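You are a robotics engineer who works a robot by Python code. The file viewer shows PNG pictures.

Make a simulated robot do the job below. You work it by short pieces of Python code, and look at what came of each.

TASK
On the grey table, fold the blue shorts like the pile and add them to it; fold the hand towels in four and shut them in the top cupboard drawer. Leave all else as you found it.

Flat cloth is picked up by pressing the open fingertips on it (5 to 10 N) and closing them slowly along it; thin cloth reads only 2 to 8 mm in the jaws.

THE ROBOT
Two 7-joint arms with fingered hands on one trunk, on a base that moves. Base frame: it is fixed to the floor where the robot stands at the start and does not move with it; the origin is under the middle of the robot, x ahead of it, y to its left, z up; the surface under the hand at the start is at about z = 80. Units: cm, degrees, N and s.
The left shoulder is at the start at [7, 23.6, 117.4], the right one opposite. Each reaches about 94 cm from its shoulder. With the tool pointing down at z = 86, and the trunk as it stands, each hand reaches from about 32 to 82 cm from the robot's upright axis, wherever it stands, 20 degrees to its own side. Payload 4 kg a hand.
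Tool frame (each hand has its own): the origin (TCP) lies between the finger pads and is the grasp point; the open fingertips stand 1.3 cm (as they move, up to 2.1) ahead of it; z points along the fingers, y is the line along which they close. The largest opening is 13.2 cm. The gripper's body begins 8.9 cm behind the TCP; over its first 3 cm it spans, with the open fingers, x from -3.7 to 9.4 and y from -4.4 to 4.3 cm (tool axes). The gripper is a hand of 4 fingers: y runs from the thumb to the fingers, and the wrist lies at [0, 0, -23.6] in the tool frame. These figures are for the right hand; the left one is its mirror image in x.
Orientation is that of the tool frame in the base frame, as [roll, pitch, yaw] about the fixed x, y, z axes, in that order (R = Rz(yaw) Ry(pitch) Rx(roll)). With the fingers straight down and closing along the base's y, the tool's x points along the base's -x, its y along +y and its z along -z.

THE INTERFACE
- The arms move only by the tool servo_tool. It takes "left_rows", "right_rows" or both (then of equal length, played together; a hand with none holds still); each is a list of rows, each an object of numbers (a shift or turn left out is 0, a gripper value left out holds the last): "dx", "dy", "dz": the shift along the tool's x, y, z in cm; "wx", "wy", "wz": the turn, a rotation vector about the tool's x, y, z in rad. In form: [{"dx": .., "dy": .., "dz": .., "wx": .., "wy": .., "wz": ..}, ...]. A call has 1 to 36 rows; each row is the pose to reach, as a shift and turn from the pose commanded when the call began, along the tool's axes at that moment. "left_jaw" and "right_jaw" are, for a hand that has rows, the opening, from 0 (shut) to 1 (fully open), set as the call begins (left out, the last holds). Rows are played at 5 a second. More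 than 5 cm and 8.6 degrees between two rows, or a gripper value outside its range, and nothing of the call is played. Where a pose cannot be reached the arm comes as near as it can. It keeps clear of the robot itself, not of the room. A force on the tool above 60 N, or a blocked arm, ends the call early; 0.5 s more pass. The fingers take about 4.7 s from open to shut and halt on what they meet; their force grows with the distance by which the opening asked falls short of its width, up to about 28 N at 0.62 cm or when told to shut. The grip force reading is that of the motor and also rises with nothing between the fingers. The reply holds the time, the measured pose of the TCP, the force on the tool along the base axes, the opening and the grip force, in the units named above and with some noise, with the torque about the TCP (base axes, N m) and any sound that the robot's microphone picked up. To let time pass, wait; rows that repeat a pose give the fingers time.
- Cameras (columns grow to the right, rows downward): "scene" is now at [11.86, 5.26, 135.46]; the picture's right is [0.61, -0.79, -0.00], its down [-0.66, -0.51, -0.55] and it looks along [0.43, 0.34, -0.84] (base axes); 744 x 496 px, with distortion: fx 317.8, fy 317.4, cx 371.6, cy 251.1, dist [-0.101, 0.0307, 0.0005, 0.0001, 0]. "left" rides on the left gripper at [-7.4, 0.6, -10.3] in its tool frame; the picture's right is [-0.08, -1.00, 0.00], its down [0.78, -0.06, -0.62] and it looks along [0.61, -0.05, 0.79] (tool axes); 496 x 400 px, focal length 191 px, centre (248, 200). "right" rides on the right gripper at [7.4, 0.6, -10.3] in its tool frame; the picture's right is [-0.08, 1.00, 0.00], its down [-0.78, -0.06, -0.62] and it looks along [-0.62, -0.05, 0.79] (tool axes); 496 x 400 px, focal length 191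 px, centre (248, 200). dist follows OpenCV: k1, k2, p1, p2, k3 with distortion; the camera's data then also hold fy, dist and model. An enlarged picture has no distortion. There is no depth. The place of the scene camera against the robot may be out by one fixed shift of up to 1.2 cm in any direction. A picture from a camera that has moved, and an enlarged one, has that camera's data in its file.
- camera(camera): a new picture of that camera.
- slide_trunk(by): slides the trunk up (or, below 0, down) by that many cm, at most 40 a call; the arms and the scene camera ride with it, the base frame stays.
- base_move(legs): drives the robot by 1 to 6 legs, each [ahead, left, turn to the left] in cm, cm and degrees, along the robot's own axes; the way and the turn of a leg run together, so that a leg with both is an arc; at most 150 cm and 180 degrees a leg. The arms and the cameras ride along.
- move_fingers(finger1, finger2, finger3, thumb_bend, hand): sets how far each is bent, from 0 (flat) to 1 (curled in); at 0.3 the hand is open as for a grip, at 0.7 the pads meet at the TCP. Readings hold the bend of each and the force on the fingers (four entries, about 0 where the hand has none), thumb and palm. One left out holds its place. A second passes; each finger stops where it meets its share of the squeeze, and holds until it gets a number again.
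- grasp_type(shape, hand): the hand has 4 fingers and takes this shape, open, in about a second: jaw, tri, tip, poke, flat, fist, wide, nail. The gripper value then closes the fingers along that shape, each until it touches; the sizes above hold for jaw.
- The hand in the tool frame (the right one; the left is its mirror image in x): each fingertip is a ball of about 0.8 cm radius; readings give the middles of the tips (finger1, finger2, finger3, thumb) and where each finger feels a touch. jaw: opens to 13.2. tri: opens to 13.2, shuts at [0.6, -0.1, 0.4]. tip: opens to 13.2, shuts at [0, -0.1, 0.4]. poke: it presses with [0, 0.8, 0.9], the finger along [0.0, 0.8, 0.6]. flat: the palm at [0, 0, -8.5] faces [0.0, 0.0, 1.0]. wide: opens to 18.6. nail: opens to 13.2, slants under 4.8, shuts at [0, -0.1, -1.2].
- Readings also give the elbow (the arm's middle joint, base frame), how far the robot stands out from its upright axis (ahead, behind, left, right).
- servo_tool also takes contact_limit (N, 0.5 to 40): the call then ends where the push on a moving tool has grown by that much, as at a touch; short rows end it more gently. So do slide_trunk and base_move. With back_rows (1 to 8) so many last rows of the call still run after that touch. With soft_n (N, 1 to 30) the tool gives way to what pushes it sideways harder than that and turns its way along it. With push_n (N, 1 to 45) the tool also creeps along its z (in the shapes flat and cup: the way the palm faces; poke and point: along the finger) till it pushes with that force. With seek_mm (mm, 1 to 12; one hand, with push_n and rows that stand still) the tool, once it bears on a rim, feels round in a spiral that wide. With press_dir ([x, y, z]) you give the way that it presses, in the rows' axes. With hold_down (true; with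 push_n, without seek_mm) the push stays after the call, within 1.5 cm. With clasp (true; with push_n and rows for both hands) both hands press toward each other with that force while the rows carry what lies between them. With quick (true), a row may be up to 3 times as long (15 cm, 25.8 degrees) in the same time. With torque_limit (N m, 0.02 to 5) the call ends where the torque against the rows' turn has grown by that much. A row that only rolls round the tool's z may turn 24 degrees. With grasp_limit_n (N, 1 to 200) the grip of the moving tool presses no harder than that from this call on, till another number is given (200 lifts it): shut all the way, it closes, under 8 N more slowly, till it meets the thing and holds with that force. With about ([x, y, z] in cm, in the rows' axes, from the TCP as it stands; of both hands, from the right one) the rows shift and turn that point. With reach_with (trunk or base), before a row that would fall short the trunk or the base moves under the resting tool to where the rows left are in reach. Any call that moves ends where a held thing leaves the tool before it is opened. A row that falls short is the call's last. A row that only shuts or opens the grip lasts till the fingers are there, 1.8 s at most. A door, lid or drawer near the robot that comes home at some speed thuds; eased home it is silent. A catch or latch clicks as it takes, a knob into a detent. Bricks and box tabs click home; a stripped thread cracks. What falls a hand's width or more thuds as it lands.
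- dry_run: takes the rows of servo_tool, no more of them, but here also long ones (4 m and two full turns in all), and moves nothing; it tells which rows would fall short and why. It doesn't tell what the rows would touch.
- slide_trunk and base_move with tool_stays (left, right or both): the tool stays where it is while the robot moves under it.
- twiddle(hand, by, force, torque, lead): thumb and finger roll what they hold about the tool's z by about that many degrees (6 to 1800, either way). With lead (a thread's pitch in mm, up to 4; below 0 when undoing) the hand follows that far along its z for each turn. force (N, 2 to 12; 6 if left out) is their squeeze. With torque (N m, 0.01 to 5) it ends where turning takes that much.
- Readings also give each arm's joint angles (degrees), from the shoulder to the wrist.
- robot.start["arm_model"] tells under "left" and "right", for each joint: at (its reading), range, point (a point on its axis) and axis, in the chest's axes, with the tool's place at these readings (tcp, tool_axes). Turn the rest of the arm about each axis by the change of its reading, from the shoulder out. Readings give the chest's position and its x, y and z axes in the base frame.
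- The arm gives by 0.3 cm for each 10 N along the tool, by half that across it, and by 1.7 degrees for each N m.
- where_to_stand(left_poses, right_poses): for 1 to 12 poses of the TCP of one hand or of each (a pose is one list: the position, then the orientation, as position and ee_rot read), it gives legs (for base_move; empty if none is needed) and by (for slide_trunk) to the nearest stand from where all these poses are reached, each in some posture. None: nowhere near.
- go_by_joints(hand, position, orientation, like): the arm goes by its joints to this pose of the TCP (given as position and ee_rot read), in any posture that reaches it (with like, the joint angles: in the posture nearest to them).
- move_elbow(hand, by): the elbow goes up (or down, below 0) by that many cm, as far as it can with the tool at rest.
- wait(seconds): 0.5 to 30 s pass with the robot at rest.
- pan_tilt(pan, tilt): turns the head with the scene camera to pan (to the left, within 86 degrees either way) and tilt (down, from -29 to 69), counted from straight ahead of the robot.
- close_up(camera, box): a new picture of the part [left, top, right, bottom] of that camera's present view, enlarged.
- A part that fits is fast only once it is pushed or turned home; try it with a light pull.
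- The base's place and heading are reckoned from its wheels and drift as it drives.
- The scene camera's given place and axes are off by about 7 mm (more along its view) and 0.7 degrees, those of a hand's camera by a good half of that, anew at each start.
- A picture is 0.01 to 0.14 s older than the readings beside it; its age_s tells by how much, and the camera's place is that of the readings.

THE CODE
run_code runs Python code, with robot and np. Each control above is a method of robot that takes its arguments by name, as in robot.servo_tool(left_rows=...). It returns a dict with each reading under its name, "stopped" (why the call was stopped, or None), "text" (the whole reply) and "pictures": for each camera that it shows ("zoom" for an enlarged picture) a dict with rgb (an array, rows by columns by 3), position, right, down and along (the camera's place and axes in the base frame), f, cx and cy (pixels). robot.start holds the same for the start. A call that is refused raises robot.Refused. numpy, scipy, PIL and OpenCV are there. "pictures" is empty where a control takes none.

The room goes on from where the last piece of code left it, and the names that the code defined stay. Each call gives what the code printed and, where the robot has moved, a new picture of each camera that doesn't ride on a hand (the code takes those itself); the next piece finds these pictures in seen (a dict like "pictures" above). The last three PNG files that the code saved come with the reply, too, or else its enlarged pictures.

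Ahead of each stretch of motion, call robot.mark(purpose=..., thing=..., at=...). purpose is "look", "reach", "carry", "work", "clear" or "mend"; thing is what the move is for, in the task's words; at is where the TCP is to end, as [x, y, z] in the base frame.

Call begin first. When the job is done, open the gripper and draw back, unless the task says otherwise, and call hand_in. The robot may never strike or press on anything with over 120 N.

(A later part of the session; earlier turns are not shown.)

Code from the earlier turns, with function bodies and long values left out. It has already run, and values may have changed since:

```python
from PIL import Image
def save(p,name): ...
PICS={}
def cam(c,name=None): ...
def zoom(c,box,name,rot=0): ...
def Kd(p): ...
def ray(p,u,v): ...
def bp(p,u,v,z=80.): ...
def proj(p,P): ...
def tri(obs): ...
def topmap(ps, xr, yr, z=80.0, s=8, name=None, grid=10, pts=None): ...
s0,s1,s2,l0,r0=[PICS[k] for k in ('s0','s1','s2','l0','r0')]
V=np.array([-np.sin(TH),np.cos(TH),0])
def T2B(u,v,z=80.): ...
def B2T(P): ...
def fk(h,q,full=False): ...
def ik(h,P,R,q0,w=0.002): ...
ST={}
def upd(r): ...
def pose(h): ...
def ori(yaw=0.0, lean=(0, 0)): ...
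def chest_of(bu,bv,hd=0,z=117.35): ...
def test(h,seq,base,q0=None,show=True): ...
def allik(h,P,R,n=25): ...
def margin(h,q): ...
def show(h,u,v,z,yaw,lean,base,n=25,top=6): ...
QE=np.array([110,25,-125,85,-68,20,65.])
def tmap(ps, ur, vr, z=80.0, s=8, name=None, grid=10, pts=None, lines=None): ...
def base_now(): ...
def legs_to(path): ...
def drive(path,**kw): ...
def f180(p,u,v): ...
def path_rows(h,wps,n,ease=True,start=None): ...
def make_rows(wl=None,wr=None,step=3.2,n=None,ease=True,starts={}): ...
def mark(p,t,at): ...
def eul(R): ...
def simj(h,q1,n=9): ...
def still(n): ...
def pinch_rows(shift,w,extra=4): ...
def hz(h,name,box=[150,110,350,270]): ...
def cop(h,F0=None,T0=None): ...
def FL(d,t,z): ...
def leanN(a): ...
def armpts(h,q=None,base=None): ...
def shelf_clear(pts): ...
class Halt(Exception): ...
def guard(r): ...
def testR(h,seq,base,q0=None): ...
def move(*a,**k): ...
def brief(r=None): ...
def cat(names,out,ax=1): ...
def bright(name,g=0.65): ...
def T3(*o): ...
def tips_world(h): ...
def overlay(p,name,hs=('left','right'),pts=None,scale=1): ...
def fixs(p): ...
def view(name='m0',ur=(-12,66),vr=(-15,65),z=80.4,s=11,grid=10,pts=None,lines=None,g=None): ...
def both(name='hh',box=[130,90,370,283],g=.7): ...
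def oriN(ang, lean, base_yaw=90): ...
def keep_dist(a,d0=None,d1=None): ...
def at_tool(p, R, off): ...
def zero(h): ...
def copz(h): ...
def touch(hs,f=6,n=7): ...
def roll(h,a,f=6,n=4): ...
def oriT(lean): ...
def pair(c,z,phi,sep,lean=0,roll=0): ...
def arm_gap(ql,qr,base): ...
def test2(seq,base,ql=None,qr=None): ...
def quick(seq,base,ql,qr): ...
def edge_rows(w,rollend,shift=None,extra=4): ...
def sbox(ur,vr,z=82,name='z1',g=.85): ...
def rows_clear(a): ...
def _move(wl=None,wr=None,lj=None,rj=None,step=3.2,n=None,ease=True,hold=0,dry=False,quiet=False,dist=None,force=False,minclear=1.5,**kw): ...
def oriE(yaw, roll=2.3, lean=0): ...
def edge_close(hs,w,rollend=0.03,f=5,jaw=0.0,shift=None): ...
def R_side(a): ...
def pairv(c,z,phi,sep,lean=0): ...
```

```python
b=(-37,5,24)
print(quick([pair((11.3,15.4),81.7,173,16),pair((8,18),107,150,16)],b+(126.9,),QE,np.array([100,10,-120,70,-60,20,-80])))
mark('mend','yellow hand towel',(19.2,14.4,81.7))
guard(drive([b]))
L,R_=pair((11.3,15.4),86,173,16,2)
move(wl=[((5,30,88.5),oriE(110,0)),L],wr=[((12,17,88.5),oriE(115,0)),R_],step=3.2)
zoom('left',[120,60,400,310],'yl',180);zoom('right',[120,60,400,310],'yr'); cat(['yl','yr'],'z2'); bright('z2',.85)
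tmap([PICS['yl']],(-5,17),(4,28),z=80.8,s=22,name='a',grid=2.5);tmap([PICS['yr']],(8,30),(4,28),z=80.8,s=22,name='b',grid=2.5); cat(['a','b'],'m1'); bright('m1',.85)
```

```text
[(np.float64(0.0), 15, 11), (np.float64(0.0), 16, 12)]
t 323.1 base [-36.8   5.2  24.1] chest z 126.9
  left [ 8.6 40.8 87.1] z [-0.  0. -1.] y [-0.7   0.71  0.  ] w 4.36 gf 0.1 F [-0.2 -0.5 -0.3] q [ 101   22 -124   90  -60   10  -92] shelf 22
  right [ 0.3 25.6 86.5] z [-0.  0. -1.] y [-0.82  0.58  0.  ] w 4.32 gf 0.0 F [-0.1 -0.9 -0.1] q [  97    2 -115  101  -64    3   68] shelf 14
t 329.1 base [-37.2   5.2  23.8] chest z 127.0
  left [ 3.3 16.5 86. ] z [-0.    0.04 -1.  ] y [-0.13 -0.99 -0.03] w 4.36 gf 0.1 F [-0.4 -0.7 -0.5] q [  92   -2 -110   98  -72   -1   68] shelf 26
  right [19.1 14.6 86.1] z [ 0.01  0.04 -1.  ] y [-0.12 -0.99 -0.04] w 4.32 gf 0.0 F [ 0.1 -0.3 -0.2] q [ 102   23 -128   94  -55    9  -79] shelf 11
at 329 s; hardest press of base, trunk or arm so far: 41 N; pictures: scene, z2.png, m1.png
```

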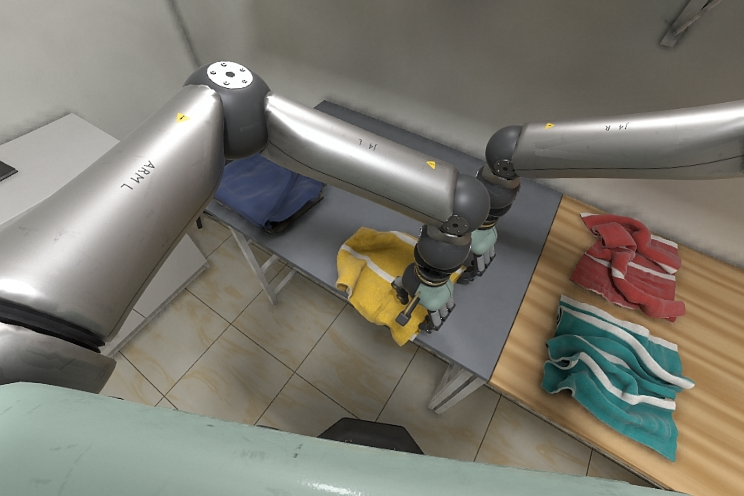

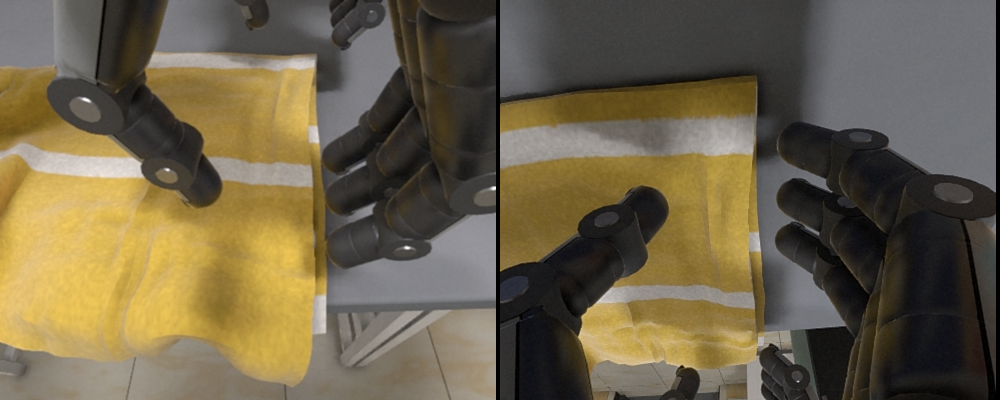

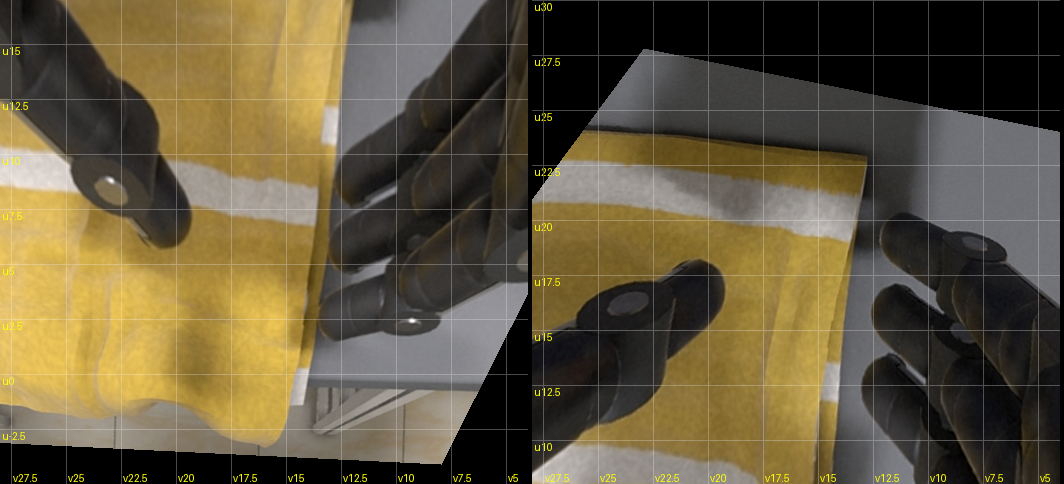

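```python
move(wl=[((2.7,15.4,82.3),oriE(173,2.8))],wr=[((20.0,15.1,82.3),oriE(173,2.8))],n=4,quiet=True)
touch(['left','right'],5,7)
edge_close(['left','right'],4.35,rollend=0.02,f=5,jaw=0.015)
both('h1')
```

```text
t 332.1 base [-37.2   5.2  23.8] chest z 127.0
  left [ 2.7 15.4 81.8] z [ 0.01  0.05 -1.  ] y [-0.12 -0.99 -0.05] w 4.39 gf 0.0 F [0.1 0.1 4. ] q [  88   -4 -113   94  -70   -6   68] shelf 29
  right [20.  15.2 81.6] z [ 0.    0.05 -1.  ] y [-0.12 -0.99 -0.05] w 4.32 gf 0.1 F [ 0.2 -0.8  4.3] q [  97   21 -129   87  -51    8  -82] shelf 11
left cop (array([ 0.3, -1. , -4.1]), array([5., 6., 3.]), np.float64(1.4), np.float64(-1.0)) [[-2.25, 2.98, 0.51], [0.01, 3.05, 0.48], [2.29, 2.89, 0.47], [0.0, -3.19, 0.44]]
right cop (array([ 0.4,  0.1, -4.1]), array([12., -7.,  0.]), np.float64(-1.8), np.float64(-3.1)) [[2.37, 3.05, 0.6], [0.03, 3.04, 0.46], [-2.32, 2.97, 0.61], [0.01, -3.09, 0.3]]
t 334.8 base [-37.2   5.2  23.8] chest z 127.0
  left [ 3.2 17.1 81.9] z [ 0.02  0.06 -1.  ] y [-0.12 -0.99 -0.06] w 0.1 gf 27.9 F [ 2.9 -2.7  4.3] q [  88   -3 -113   94  -70   -6   66] shelf 28
  right [20.1 17.  81.7] z [-0.    0.07 -1.  ] y [-0.12 -0.99 -0.07] w 0.56 gf 28.0 F [-1.8 -0.7  3.2] q [  96   19 -128   85  -51    8  -82] shelf 11
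left [[-2.33, -0.46, 0.15], [-0.03, 0.87, 0.56], [2.35, 0.12, 0.38], [0.05, -1.07, 0.14]]
right [[2.27, -0.54, 0.09], [-0.01, 1.02, 0.58], [-2.3, 0.34, 0.47], [0.05, -1.41, 0.24]]
at 335 s; hardest press of base, trunk or arm so far: 41 N; pictures: scene, h1.png
```

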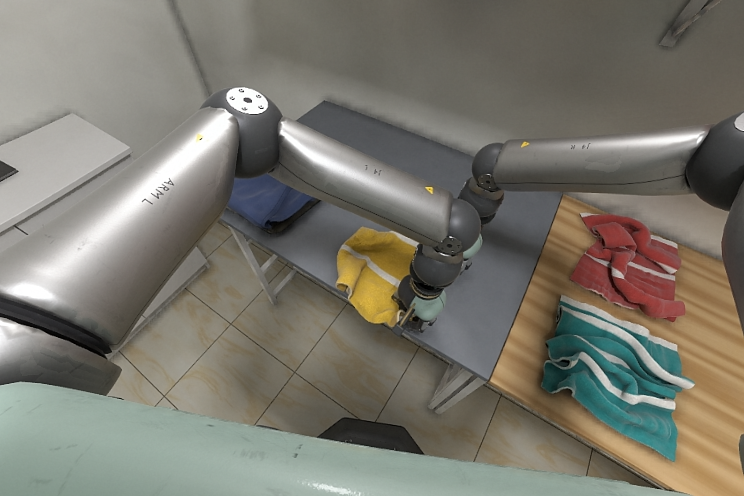

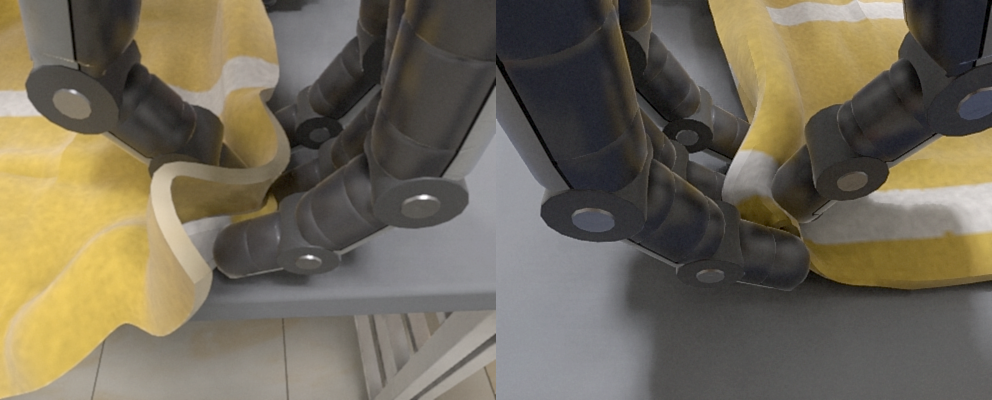

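```python
mark('work','yellow hand towel',(8,20,108))
sep=16.5
Q=[pair((11.6,17.2),83.5,177,sep,3),pair((11.8,21),90,175,sep,0)]
move(wl=[q[0] for q in Q],wr=[q[1] for q in Q],step=1.6)
print(ST['left_fingertips'],ST['right_fingertips'])
both('h1',box=[100,40,400,290])
sbox((-6,26),(10,44),85,'z1');
```

```text
t 337.5 base [-37.2   5.2  23.8] chest z 127.2
  left [ 3.4 22.  89.8] z [ 0.  0. -1.] y [-0.09 -1.   -0.  ] w 0.07 gf 27.8 F [ 2.6 -0.9 -0.3] q [  98    8 -110  104  -70    3   66] shelf 25
  right [20.  20.3 89.9] z [ 0. -0. -1.] y [-0.09 -1.   -0.  ] w 0.53 gf 28.3 F [-3.   0.2 -0.4] q [ 104   13 -124   84  -60   16  -80] shelf 11
[[-2.31, -0.48, 0.17], [-0.03, 1.01, 0.52], [2.33, -0.14, 0.33], [0.05, -1.07, 0.14]] [[2.27, -0.54, 0.09], [-0.01, 1.02, 0.58], [-2.24, 0.2, 0.47], [-0.01, -1.34, 0.19]]
at 338 s; hardest press of base, trunk or arm so far: 41 N; pictures: scene, h1.png, z1.png
```

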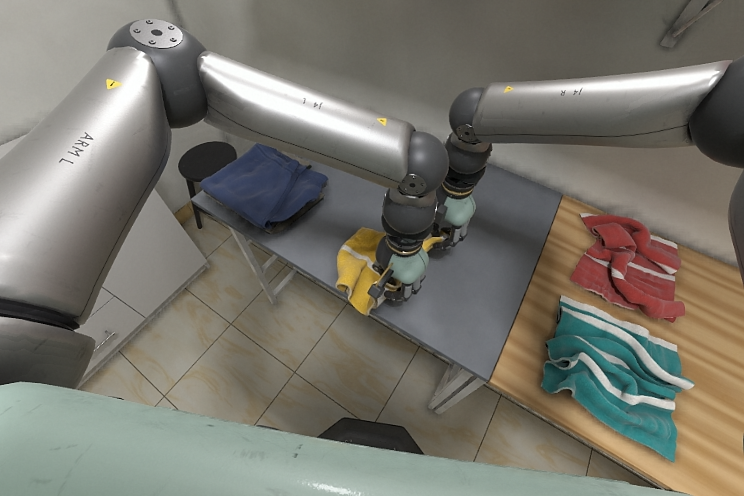

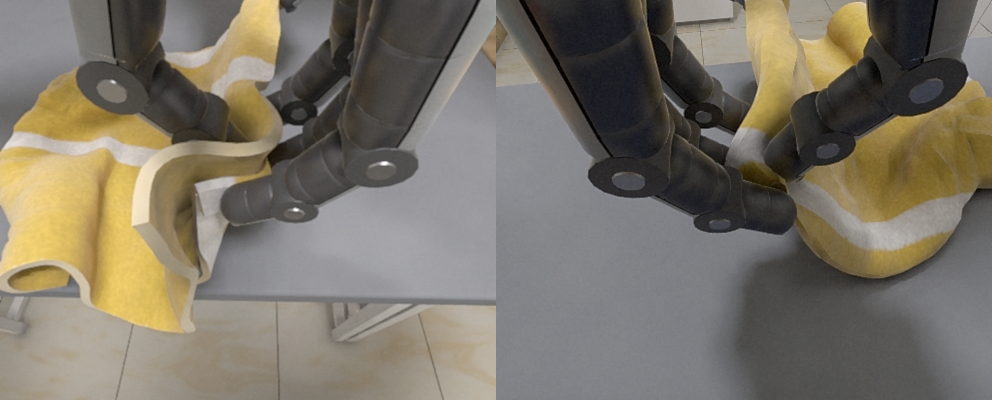

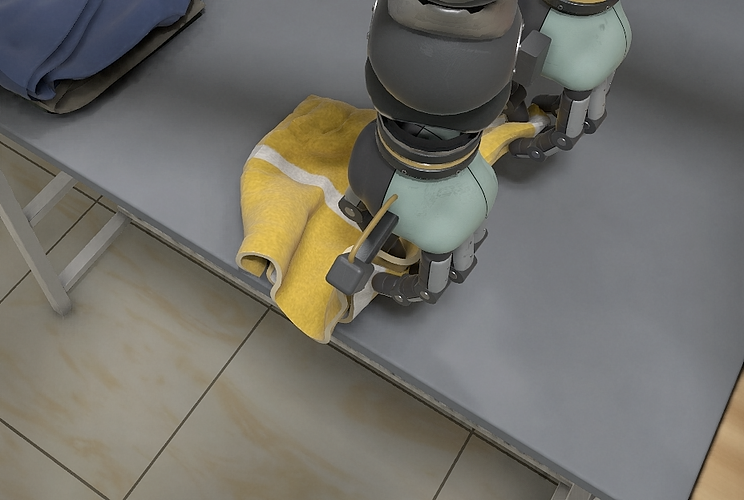

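```python
sep=16.3
Q=[pair((11.5,24),99,160,sep,5),pair((10.5,24.5),107,135,sep,15),pair((10,24),109,114,sep,28)]
move(wl=[q[0] for q in Q],wr=[q[1] for q in Q],step=2.6,dist=sep)
hC=sbox((0,30),(5,45),95,'z1')
zoom('scene',[300,110,520,330],'z1'); hC=fixs(PICS['z1']); bright('z1',.85)
pl=cam('left','l2'); pr=cam('right','r2'); cat(['l2','r2'],'h2')
```

```text
t 341.5 base [-37.2   5.2  23.8] chest z 126.9
  left [  6.7  31.2 109. ] z [ 0.43  0.19 -0.88] y [-0.81 -0.35 -0.47] w 0.03 gf 27.9 F [ 0.9 -5.3 -0.7] q [ 132   18 -114  125  -67   -1   14] shelf 28
  right [ 13.4  16.7 109.1] z [ 0.43  0.2  -0.88] y [-0.8  -0.36 -0.47] w 0.46 gf 28.1 F [-2.1  4.9  0. ] q [ 129   26 -112  128  -70   -3   10] shelf 17
at 343 s; hardest press of base, trunk or arm so far: 41 N; pictures: scene, z1.png, h2.png
```

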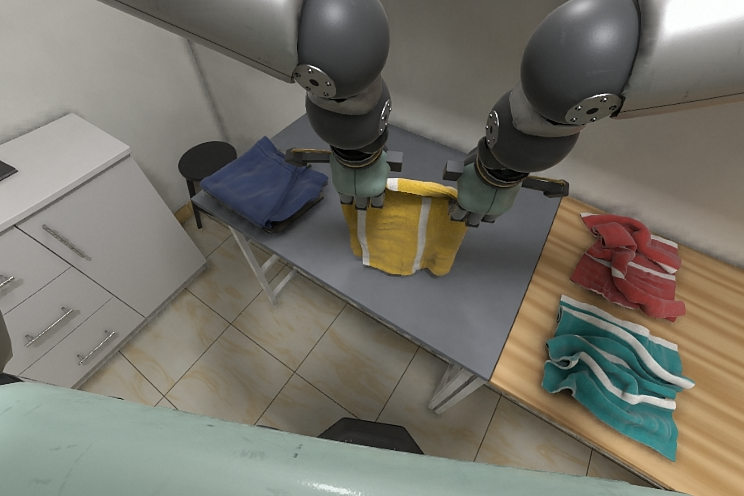

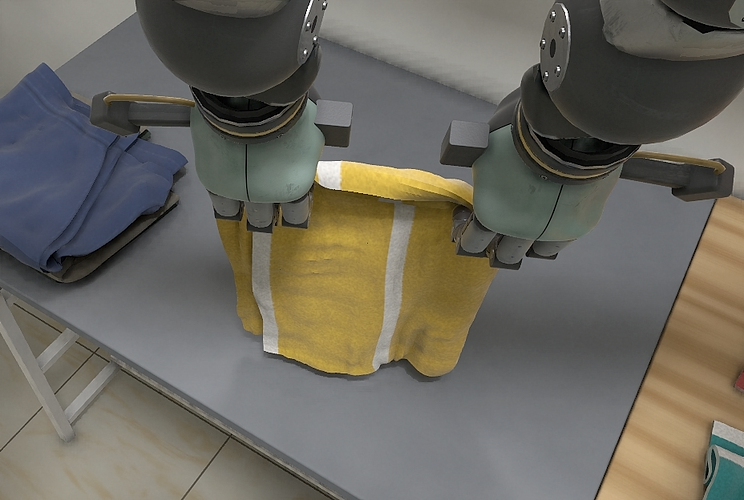

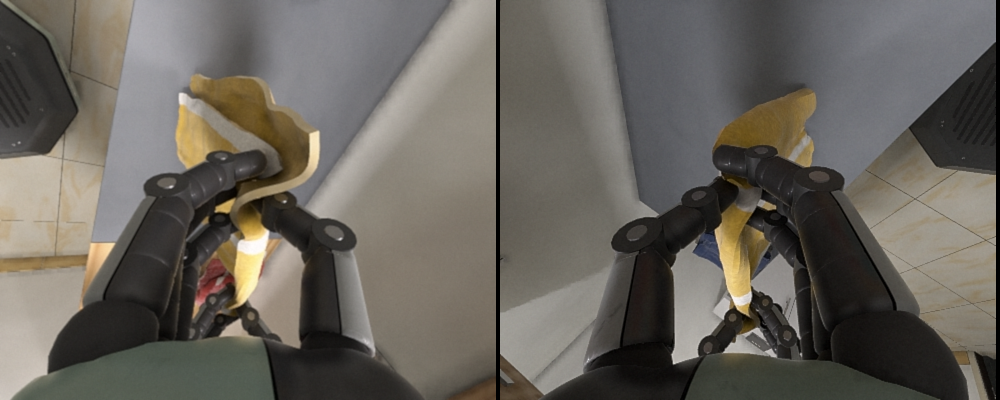

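```python
print('L bottom near',T3((hC,264,350),(pl,181,94)))
print('L bottom far',T3((hC,243,328),(pl,194,77)))
print('R bottom',T3((hC,450,372),(pr,308,90)))
zoom('scene',[345,225,475,295],'z1'); bright('z1',.85)
zoom('left',[150,50,330,190],'a',180);zoom('right',[200,60,340,180],'b',180); cat(['a','b'],'z2'); bright('z2',.85)
```

```text
L bottom near (array([ 7.7, 32.8, 84. ]), array([0.4, 0.4]))
L bottom far (array([ 8.5, 35.8, 84.9]), array([0.3, 0.3]))
R bottom (array([16.4, 15.6, 83.8]), array([0.7, 0.7]))
at 343 s; hardest press of base, trunk or arm so far: 41 N; pictures: z1.png, z2.png
```

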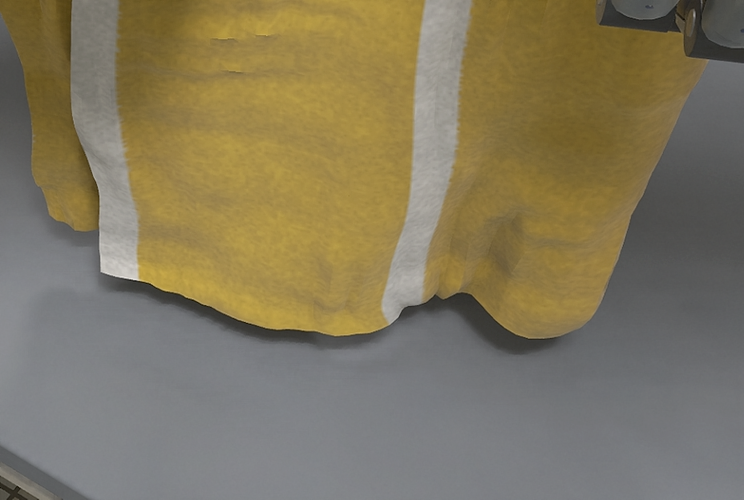

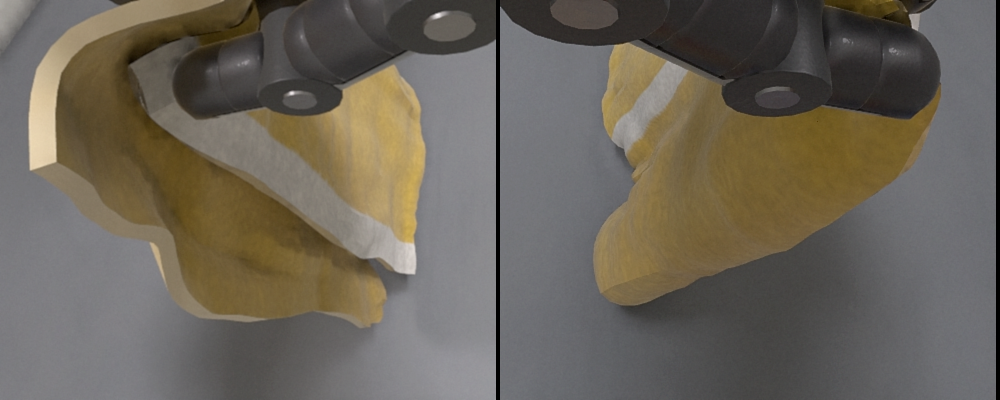

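```python
sep=15.7; ph=114; hd=np.array([np.sin(np.radians(ph)),-np.cos(np.radians(ph))]); E=np.array([9.5,23.7])
Q=[pair(E-1*hd,106.7,ph,sep,30),pair(E+2.5*hd,103.8,ph,sep,30),pair(E+16.3*hd,91.8,ph,sep,30)]
move(wl=[q[0] for q in Q],wr=[q[1] for q in Q],step=1.9)
view('m1',ur=(-5,40),vr=(5,50),s=16,grid=5,g=.85)
both('h2',box=[100,0,400,300])
```

```text
t 346.7 base [-37.2   5.2  23.8] chest z 127.0
  left [21.3 37.5 91.9] z [ 0.46  0.2  -0.87] y [-0.79 -0.35 -0.5 ] w 0.03 gf 27.5 F [ 1.5 -6.2 -0.3] q [ 105   11 -126   91  -51  -15  -11] shelf 21
  right [27.5 23.1 91.8] z [ 0.45  0.2  -0.87] y [-0.79 -0.35 -0.5 ] w 0.46 gf 28.2 F [-2.2  6.2  0. ] q [ 105   18 -125   94  -51  -17  -15] shelf 12
at 347 s; hardest press of base, trunk or arm so far: 41 N; pictures: scene, m1.png, h2.png
```

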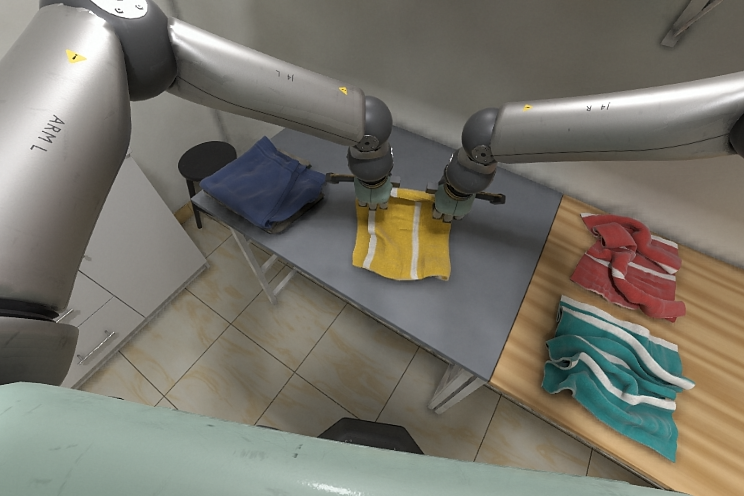

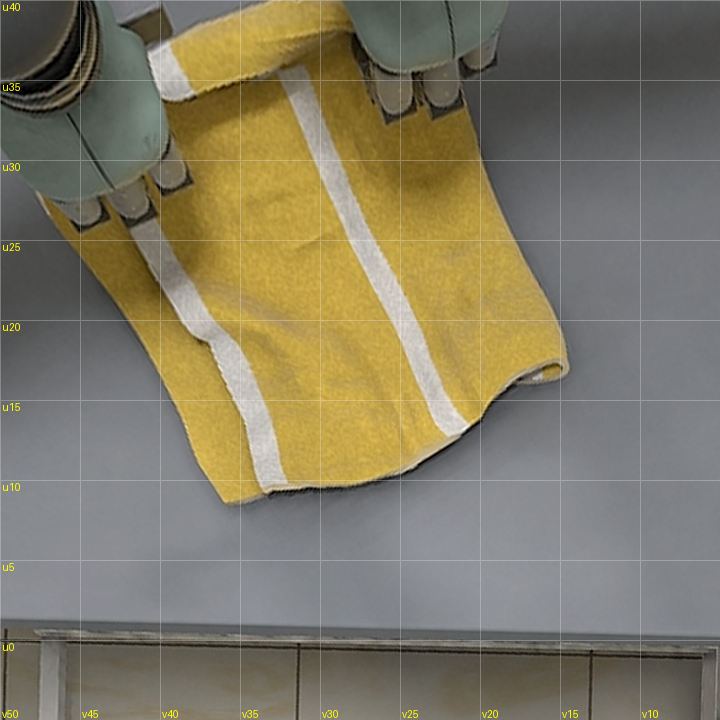

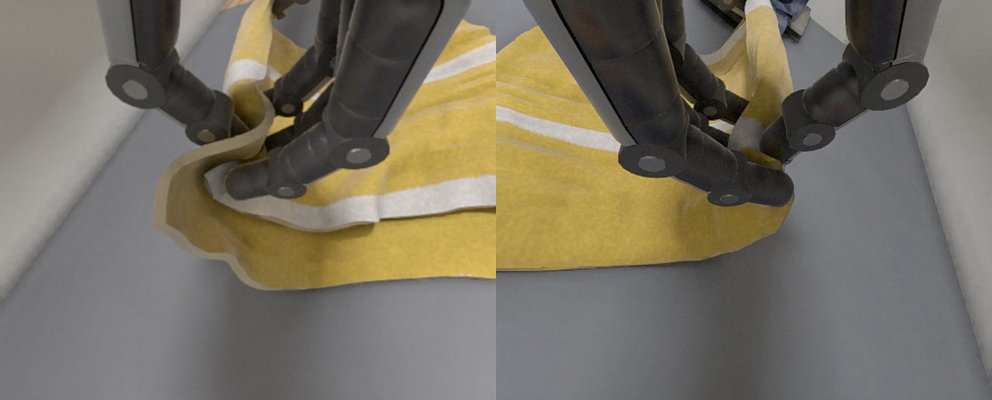

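```python
sep=15.0
Q=[pair(E+14*hd,88.7,ph-1,sep,32),pair(E+8.9*hd,83.4,ph-2,sep,35)]
move(wl=[q[0] for q in Q],wr=[q[1] for q in Q],step=1.7)
both('h1',box=[100,0,400,300])
mark('clear','yellow hand towel',(8,8,92))
Q=[pair(E+8.6*hd,83.6,ph-2,sep,35),pair(E+6.2*hd,84.2,ph-2,sep,35),pair(E+3*hd,86.5,ph-2,sep+3,25),pair(E+2*hd,92,ph-2,sep+22,5)]
move(wl=[q[0] for q in Q],wr=[q[1] for q in Q],lj=0.3,rj=0.3,step=1.9)
view('m1',ur=(-5,40),vr=(5,50),s=16,grid=5,g=.85)
both('h2',box=[60,60,440,340])
```

```text
t 349.1 base [-37.2   5.2  23.8] chest z 127.1
  left [14.7 34.5 83.4] z [ 0.53  0.21 -0.82] y [-0.76 -0.31 -0.57] w 0.03 gf 28.2 F [ 0.2 -3.4  0. ] q [  93   14 -126  101  -50  -38  -10] shelf 31
  right [20.6 20.2 83.3] z [ 0.53  0.21 -0.82] y [-0.76 -0.31 -0.57] w 0.46 gf 27.4 F [-1.1  3.2 -0.1] q [  91   20 -124  103  -52  -41   -8] shelf 12
t 352.3 base [-37.2   5.2  23.8] chest z 127.0
  left [ 4.4 41.6 91.9] z [ 0.09  0.03 -1.  ] y [-0.92 -0.37 -0.09] w 4.09 gf 0.0 F [-0.3 -0.4 -0.7] q [ 106   33 -118  107  -65    2  -20] shelf 26
  right [18.3  7.2 92. ] z [ 0.08  0.04 -1.  ] y [-0.92 -0.37 -0.09] w 4.09 gf 0.1 F [-0.1 -0.4 -0.2] q [ 105   40 -117  110  -68    0  -19] shelf 12
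at 352 s; hardest press of base, trunk or arm so far: 41 N; pictures: scene, h1.png, m1.png, h2.png
```

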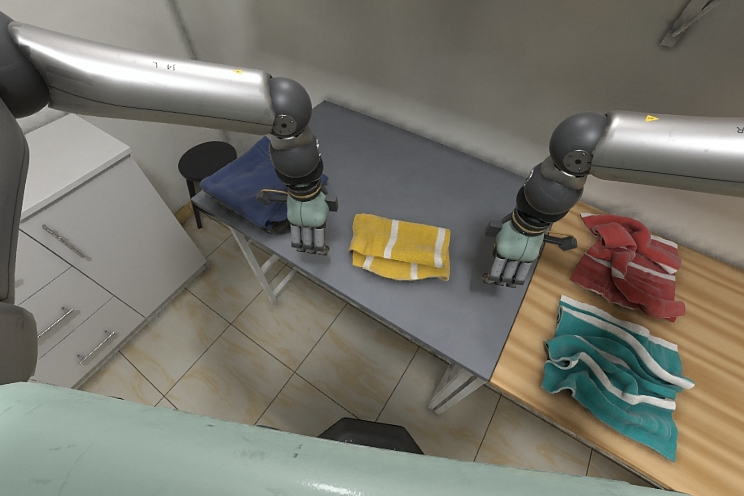

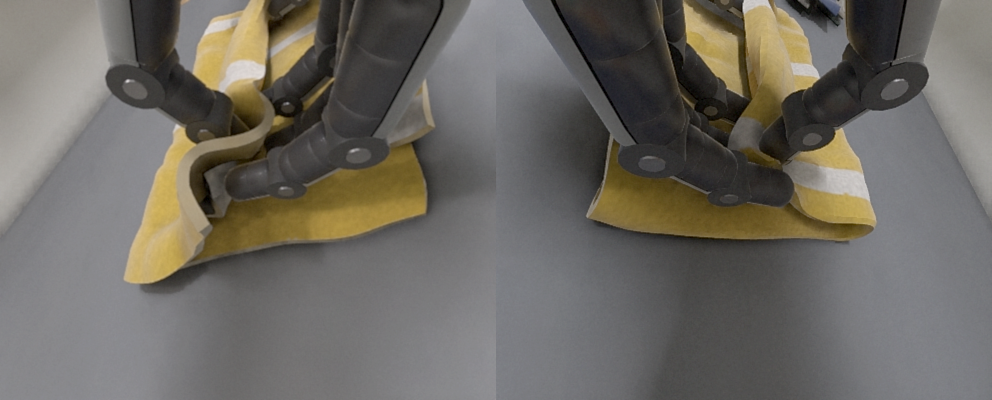

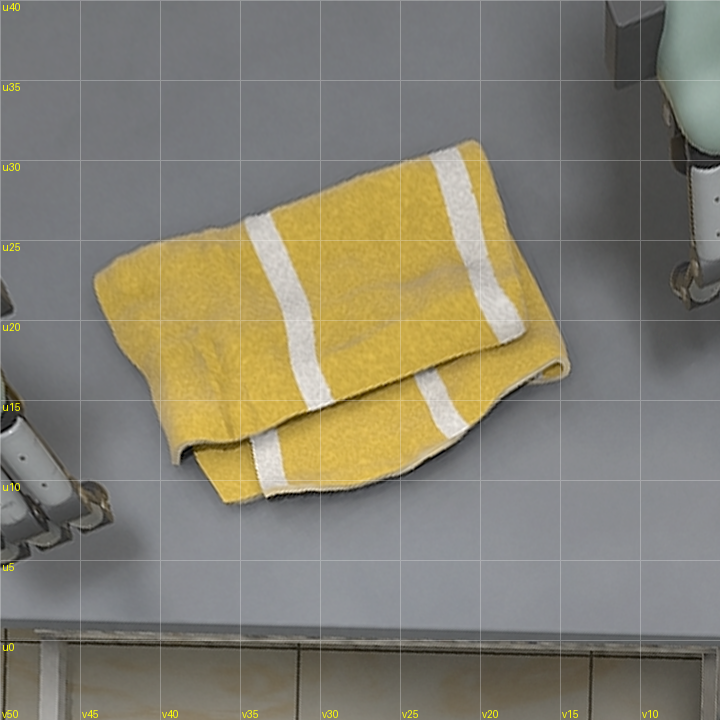

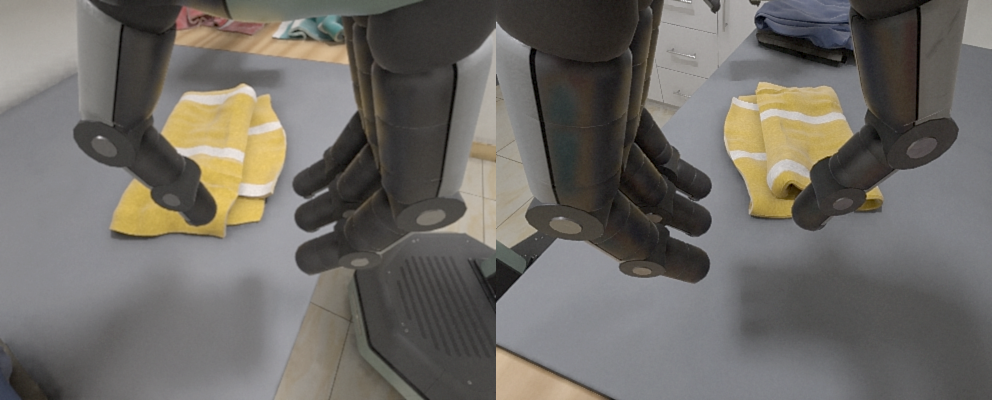

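```python
zoom('right',[170,170,300,280],'a',180); zoom('left',[220,180,370,290],'b',180); cat(['a','b'],'z2'); bright('z2',.85)
zoom('scene',[0,100,230,400],'z1'); cB=fixs(PICS['z1']); PICS['cB']=cB
s2f=fixs(s2)
```

```text
at 352 s; hardest press of base, trunk or arm so far: 41 N; pictures: z2.png, z1.png
```

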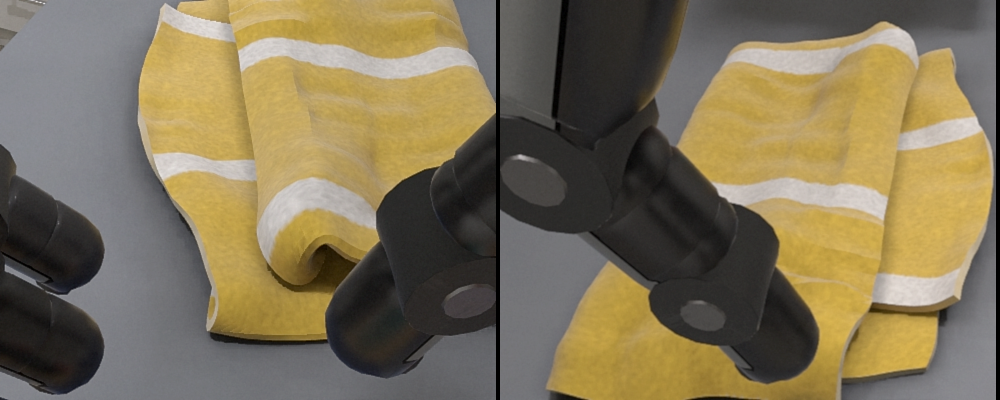

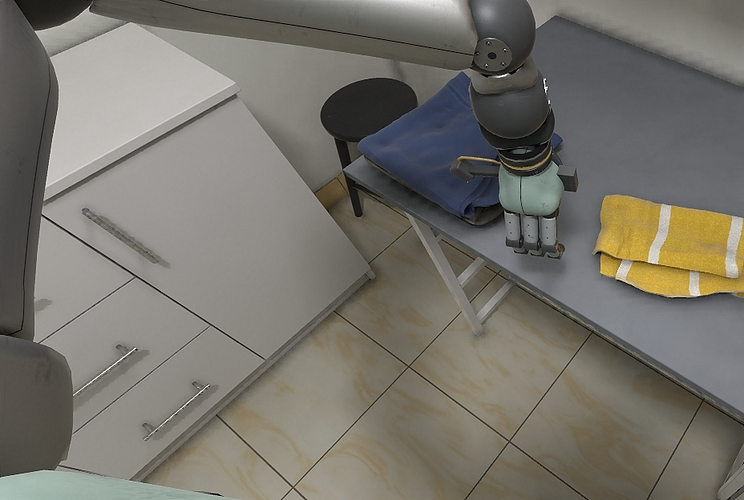

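```python
Image.fromarray(s2['rgb'][190:480,0:330]).resize((1320,1160),Image.BICUBIC).save('z1.png')
for n,a,b in [('top FR',(312,238),(237,85)),('top BR',(283.5,204),(131,21)),('d2 top R',(221.5,314),(135,278)),('d3 top R',(234.5,355),(210,325)),('d3 bot R',(245,388.5),(266,359)),('h3 R',(215.5,387),(209,386)),('h3 L',(177,402),(144,439))]:
    print(n,T3((s2f,)+a,(cB,)+b))
```

```text
top FR (array([ 14.6, 156.8,  64.8]), array([1.1, 1.1]))
top BR (array([ 14.2, 205.5,  66.9]), array([1.9, 1.9]))
d2 top R (array([-42.6, 262.2, -44.1]), array([1.1, 1.1]))
d3 top R (array([-36.7, 175.9, -11.5]), array([1.2, 1.2]))
d3 bot R (array([-31.3,  95.5,  49.3]), array([1.6, 1.6]))
h3 R (array([-46. , 132.1,  14.6]), array([1.2, 1.2]))
h3 L (array([-45.2,  76.4,  75.5]), array([0.9, 0.9]))
at 352 s; hardest press of base, trunk or arm so far: 41 N; pictures: z1.png
```

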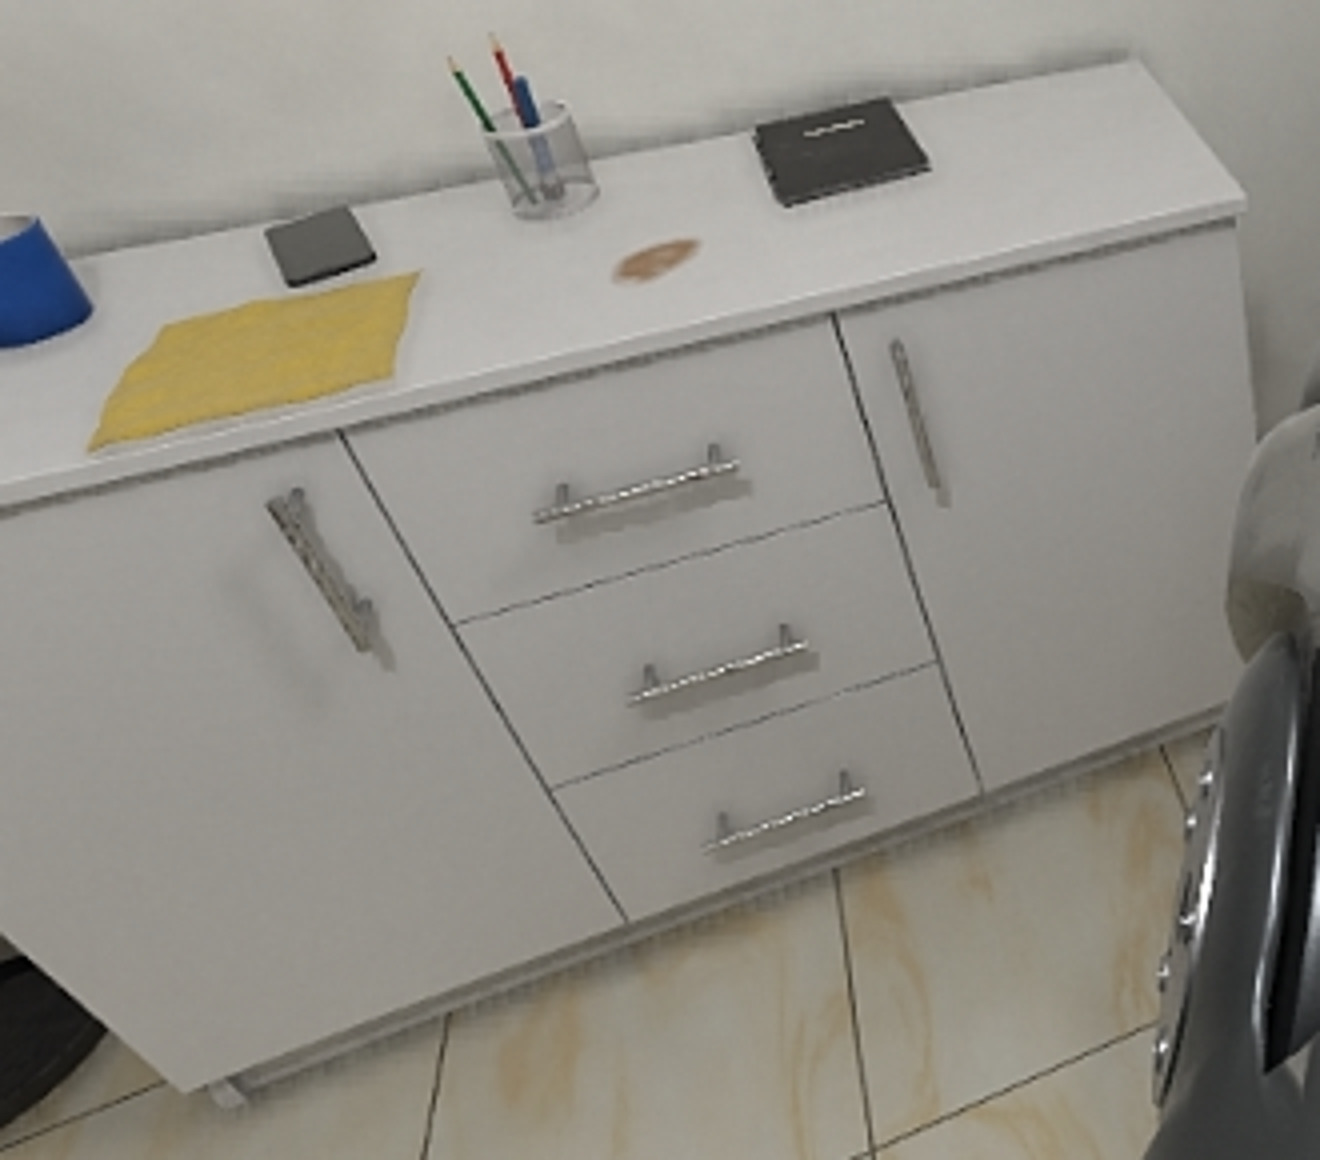

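```python
def onv(p,u_,v_,v0):
    o,r=ray(p,u_,v_); t=(v0-B2T(o)[1])/(r@V); return B2T(o+t*r).round(1)
g=lambda x,y:((x+.5)/4-.5,190+(y+.5)/4-.5)
print('foot L',B2T(bp(s2f,*g(228,1108),0)).round(1),'foot R',B2T(bp(cB,374,279,0)).round(1))
for v0 in (132,):
    for n,q in dict(topFR=(1245,195),d1TL=(340,430),d1TR=(835,313),d1BL=(456,626),d1BR=(886,501),d3BL=(628,922),d3BR=(983,793),postL=(563,487),postR=(714,447)).items(): print(n,onv(s2f,*g(*q),v0))
    for n,q in dict(hL=(535,518),hR=(738,464)).items(): print(n,onv(s2f,*g(*q),v0-3.2))
    zt=onv(s2f,*g(1245,195),v0-1)[2]; print('back',B2T(bp(s2f,*g(1132,57),zt)).round(1))
```

```text
foot L [-114.2  134.9    0. ] foot R [  5.7 132.4   0. ]
topFR [  5.9 132.   79.1]
d1TL [-73.9 132.   77.3]
d1TR [-34.5 132.   76.9]
d1BL [-73.8 132.   54.4]
d1BR [-35.1 132.   54.3]
d3BL [-74.4 132.    8. ]
d3BR [-35.1 132.    7.5]
postL [-60.9 132.   66.1]
postR [-48. 132.  66.]
hL [-63.  128.8  65.8]
hR [-46.1 128.8  65.6]
back [  5.3 174.7  79.6]
at 352 s; hardest press of base, trunk or arm so far: 41 N; pictures: none, as the robot has not moved
```

```python
mark('reach','yellow hand towel',(17.3,38.7,82))
move(wl=[((12,40,90),oriE(65,4)),((17.2,38.9,86),oriE(24,5))],wr=[((14,6,95),oriE(100,0,2)),((8,6,98),oriE(85,0,0))],lj=0.47,step=3.2)
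zoom('left',[120,60,400,310],'yl')
tmap([PICS['yl']],(4,28),(26,50),z=81.2,s=20,name='a',grid=2.5); cat(['yl','a'],'m1'); bright('m1',.85)
```

```text
t 356.3 base [-37.2   5.2  23.8] chest z 126.9
  left [17.2 39.  85.9] z [ 0.03 -0.07 -1.  ] y [-0.41  0.91 -0.08] w 6.14 gf 0.1 F [-0.4  0.1 -0.4] q [  97   10 -126   67  -56   22 -118] shelf 17
  right [ 7.9  6.  97.9] z [ 0. -0. -1.] y [-1.    0.09 -0.01] w 4.09 gf 0.1 F [ 0.4 -0.5 -0.1] q [ 116   39 -117  129  -70    9   26] shelf 13
at 356 s; hardest press of base, trunk or arm so far: 41 N; pictures: scene, m1.png
```

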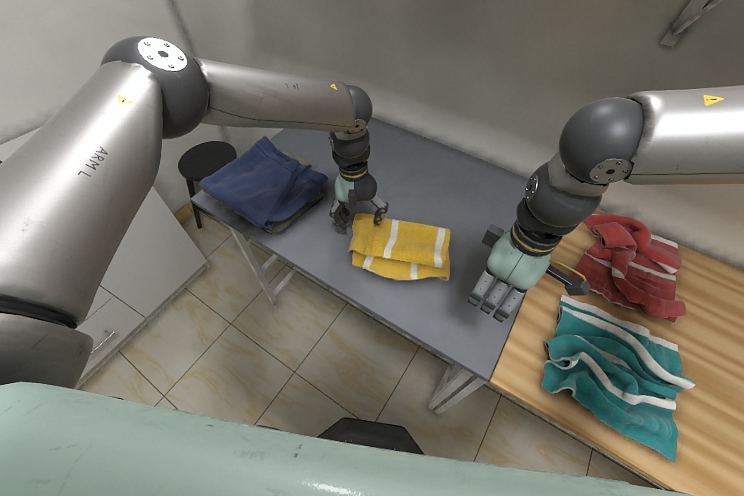

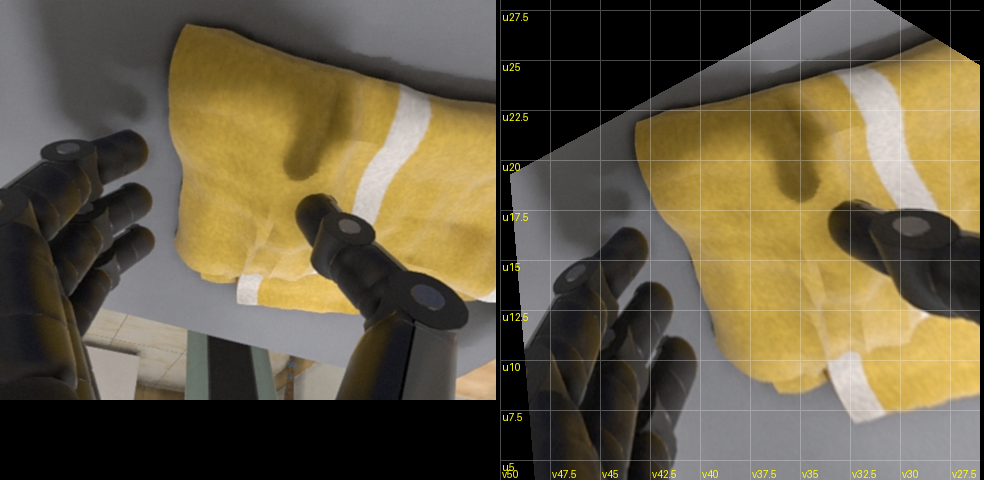

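```python
move(wl=[((16.3,38.1,82.8),oriE(23,5))],n=4,quiet=True)
touch(['left'],5,8)
zoom('left',[150,110,350,290],'a')
edge_close(['left'],6.1,rollend=0.04,f=5,jaw=0.03)
zoom('left',[150,110,350,290],'b'); 
mark('carry','yellow hand towel',(-60,115,82))
p=B2T(pose('left')[0])
move(wl=[((p[0],p[1],84),None),((p[0]+2,p[1]-4,92),oriE(23,0))],step=1.8)
print(ST['left_fingertips'])
zoom('left',[110,60,390,310],'c'); cat(['a','b','c'],'z2'); bright('z2',.8)
sbox((4,30),(15,46),86,'z1');
```

```text
t 359.5 base [-37.2   5.2  23.8] chest z 127.0
  left [16.3 38.  82.3] z [ 0.04 -0.08 -1.  ] y [-0.39  0.91 -0.09] w 6.14 gf 0.1 F [-1.5  0.9  4.4] q [  93   10 -126   68  -52   18 -118] shelf 20
  right [ 7.9  6.  97.9] z [ 0. -0. -1.] y [-1.    0.09 -0.01] w 4.09 gf 0.1 F [ 0.3 -0.7 -0.2] q [ 116   39 -117  129  -70    9   26] shelf 13
left cop (array([ 0.7,  0.7, -4.3]), array([22.,  2.,  4.]), np.float64(0.2), np.float64(-5.3)) [[-2.27, 3.77, 0.45], [-0.02, 3.79, 0.54], [2.24, 3.94, 0.56], [-0.02, -4.1, 0.33]]
t 362.6 base [-37.2   5.2  23.8] chest z 127.0
  left [17.3 35.9 82.6] z [ 0.05 -0.12 -0.99] y [-0.39  0.91 -0.13] w 1.12 gf 27.8 F [-1.   3.   5.3] q [  93    9 -125   67  -52   19 -118] shelf 20
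  right [ 7.9  6.  97.9] z [ 0. -0. -1.] y [-1.    0.09 -0.01] w 4.09 gf 0.1 F [ 0.3 -0.5 -0.2] q [ 116   39 -117  129  -70    9   26] shelf 13
left [[-2.29, 0.65, 0.36], [0.0, 1.22, 0.48], [2.34, 0.63, 0.42], [0.0, -1.25, 0.19]]
t 365.2 base [-37.2   5.2  23.8] chest z 126.9
  left [19.3 31.7 91.8] z [-0. -0. -1.] y [-0.39  0.92 -0.  ] w 1.06 gf 28.4 F [-0.4 -0.4 -0.7] q [ 102   -2 -124   63  -64   26 -114] shelf 12
  right [ 8.   6.  97.9] z [ 0.01 -0.   -1.  ] y [-1.    0.09 -0.01] w 4.09 gf 0.0 F [ 0.1 -0.5 -0.1] q [ 116   39 -117  129  -70    9   26] shelf 13
[[-2.29, 0.48, 0.3], [0.0, 1.22, 0.48], [2.33, 0.65, 0.41], [0.02, -1.2, 0.1]]
at 365 s; hardest press of base, trunk or arm so far: 41 N; pictures: scene, z2.png, z1.png
```

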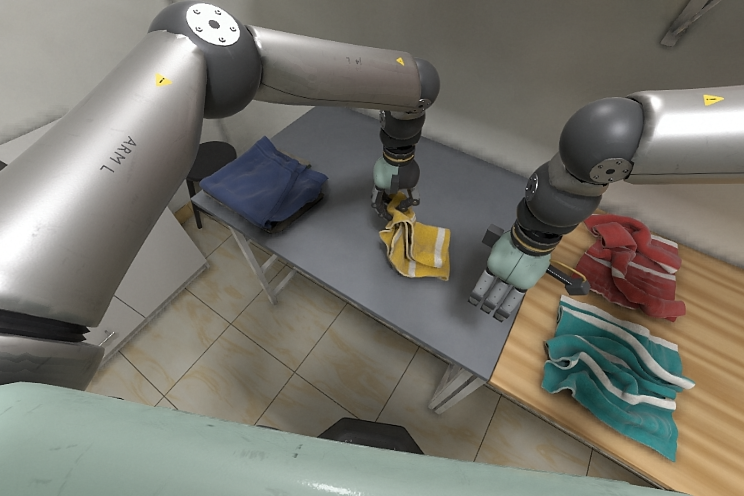

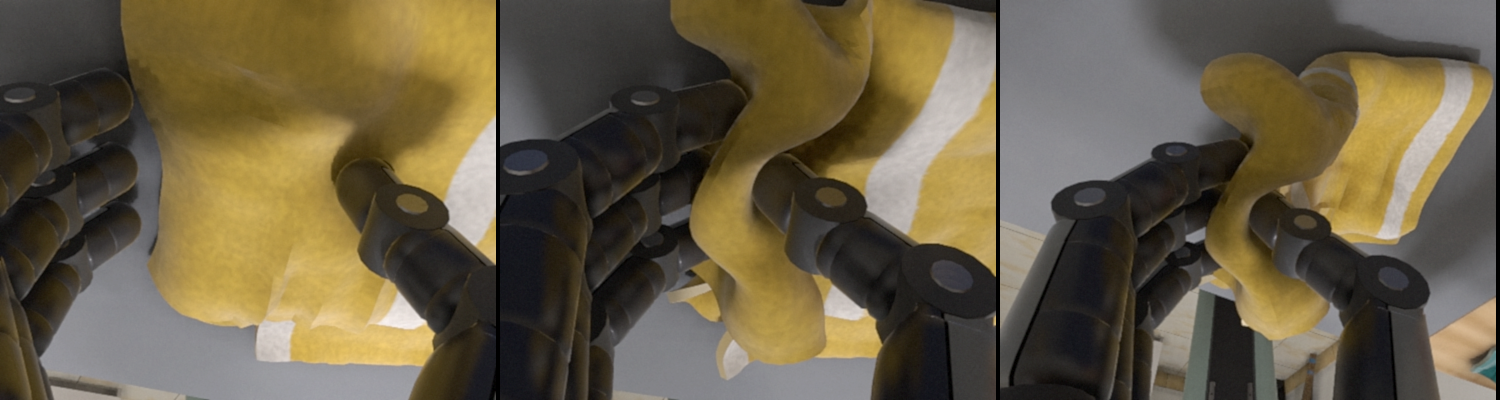

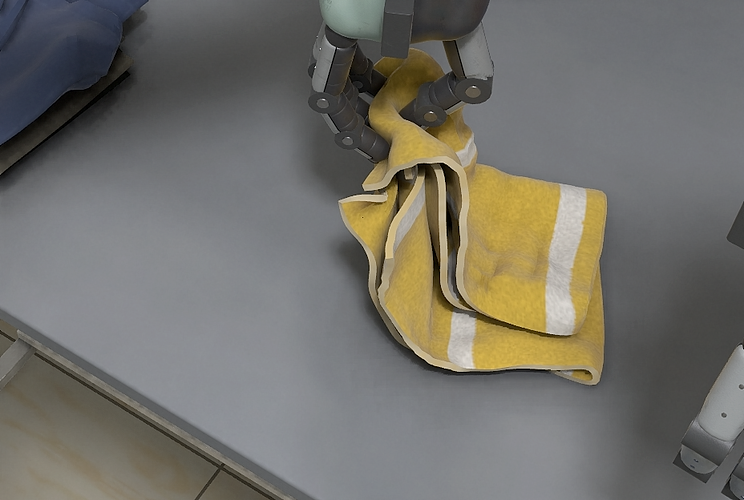

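```python
import inspect
brief()
p=cam('scene','s0'); l=cam('left','l0')
```

```text
t 365.2 base [-37.2   5.2  23.8] chest z 126.9
  left [19.3 31.7 91.8] z [-0. -0. -1.] y [-0.39  0.92 -0.  ] w 1.06 gf 28.4 F [-0.4 -0.4 -0.7] q [ 102   -2 -124   63  -64   26 -114] shelf 12
  right [ 8.   6.  97.9] z [ 0.01 -0.   -1.  ] y [-1.    0.09 -0.01] w 4.09 gf 0.0 F [ 0.1 -0.5 -0.1] q [ 116   39 -117  129  -70    9   26] shelf 13
at 365 s; hardest press of base, trunk or arm so far: 41 N; pictures: s0.png, l0.png
```

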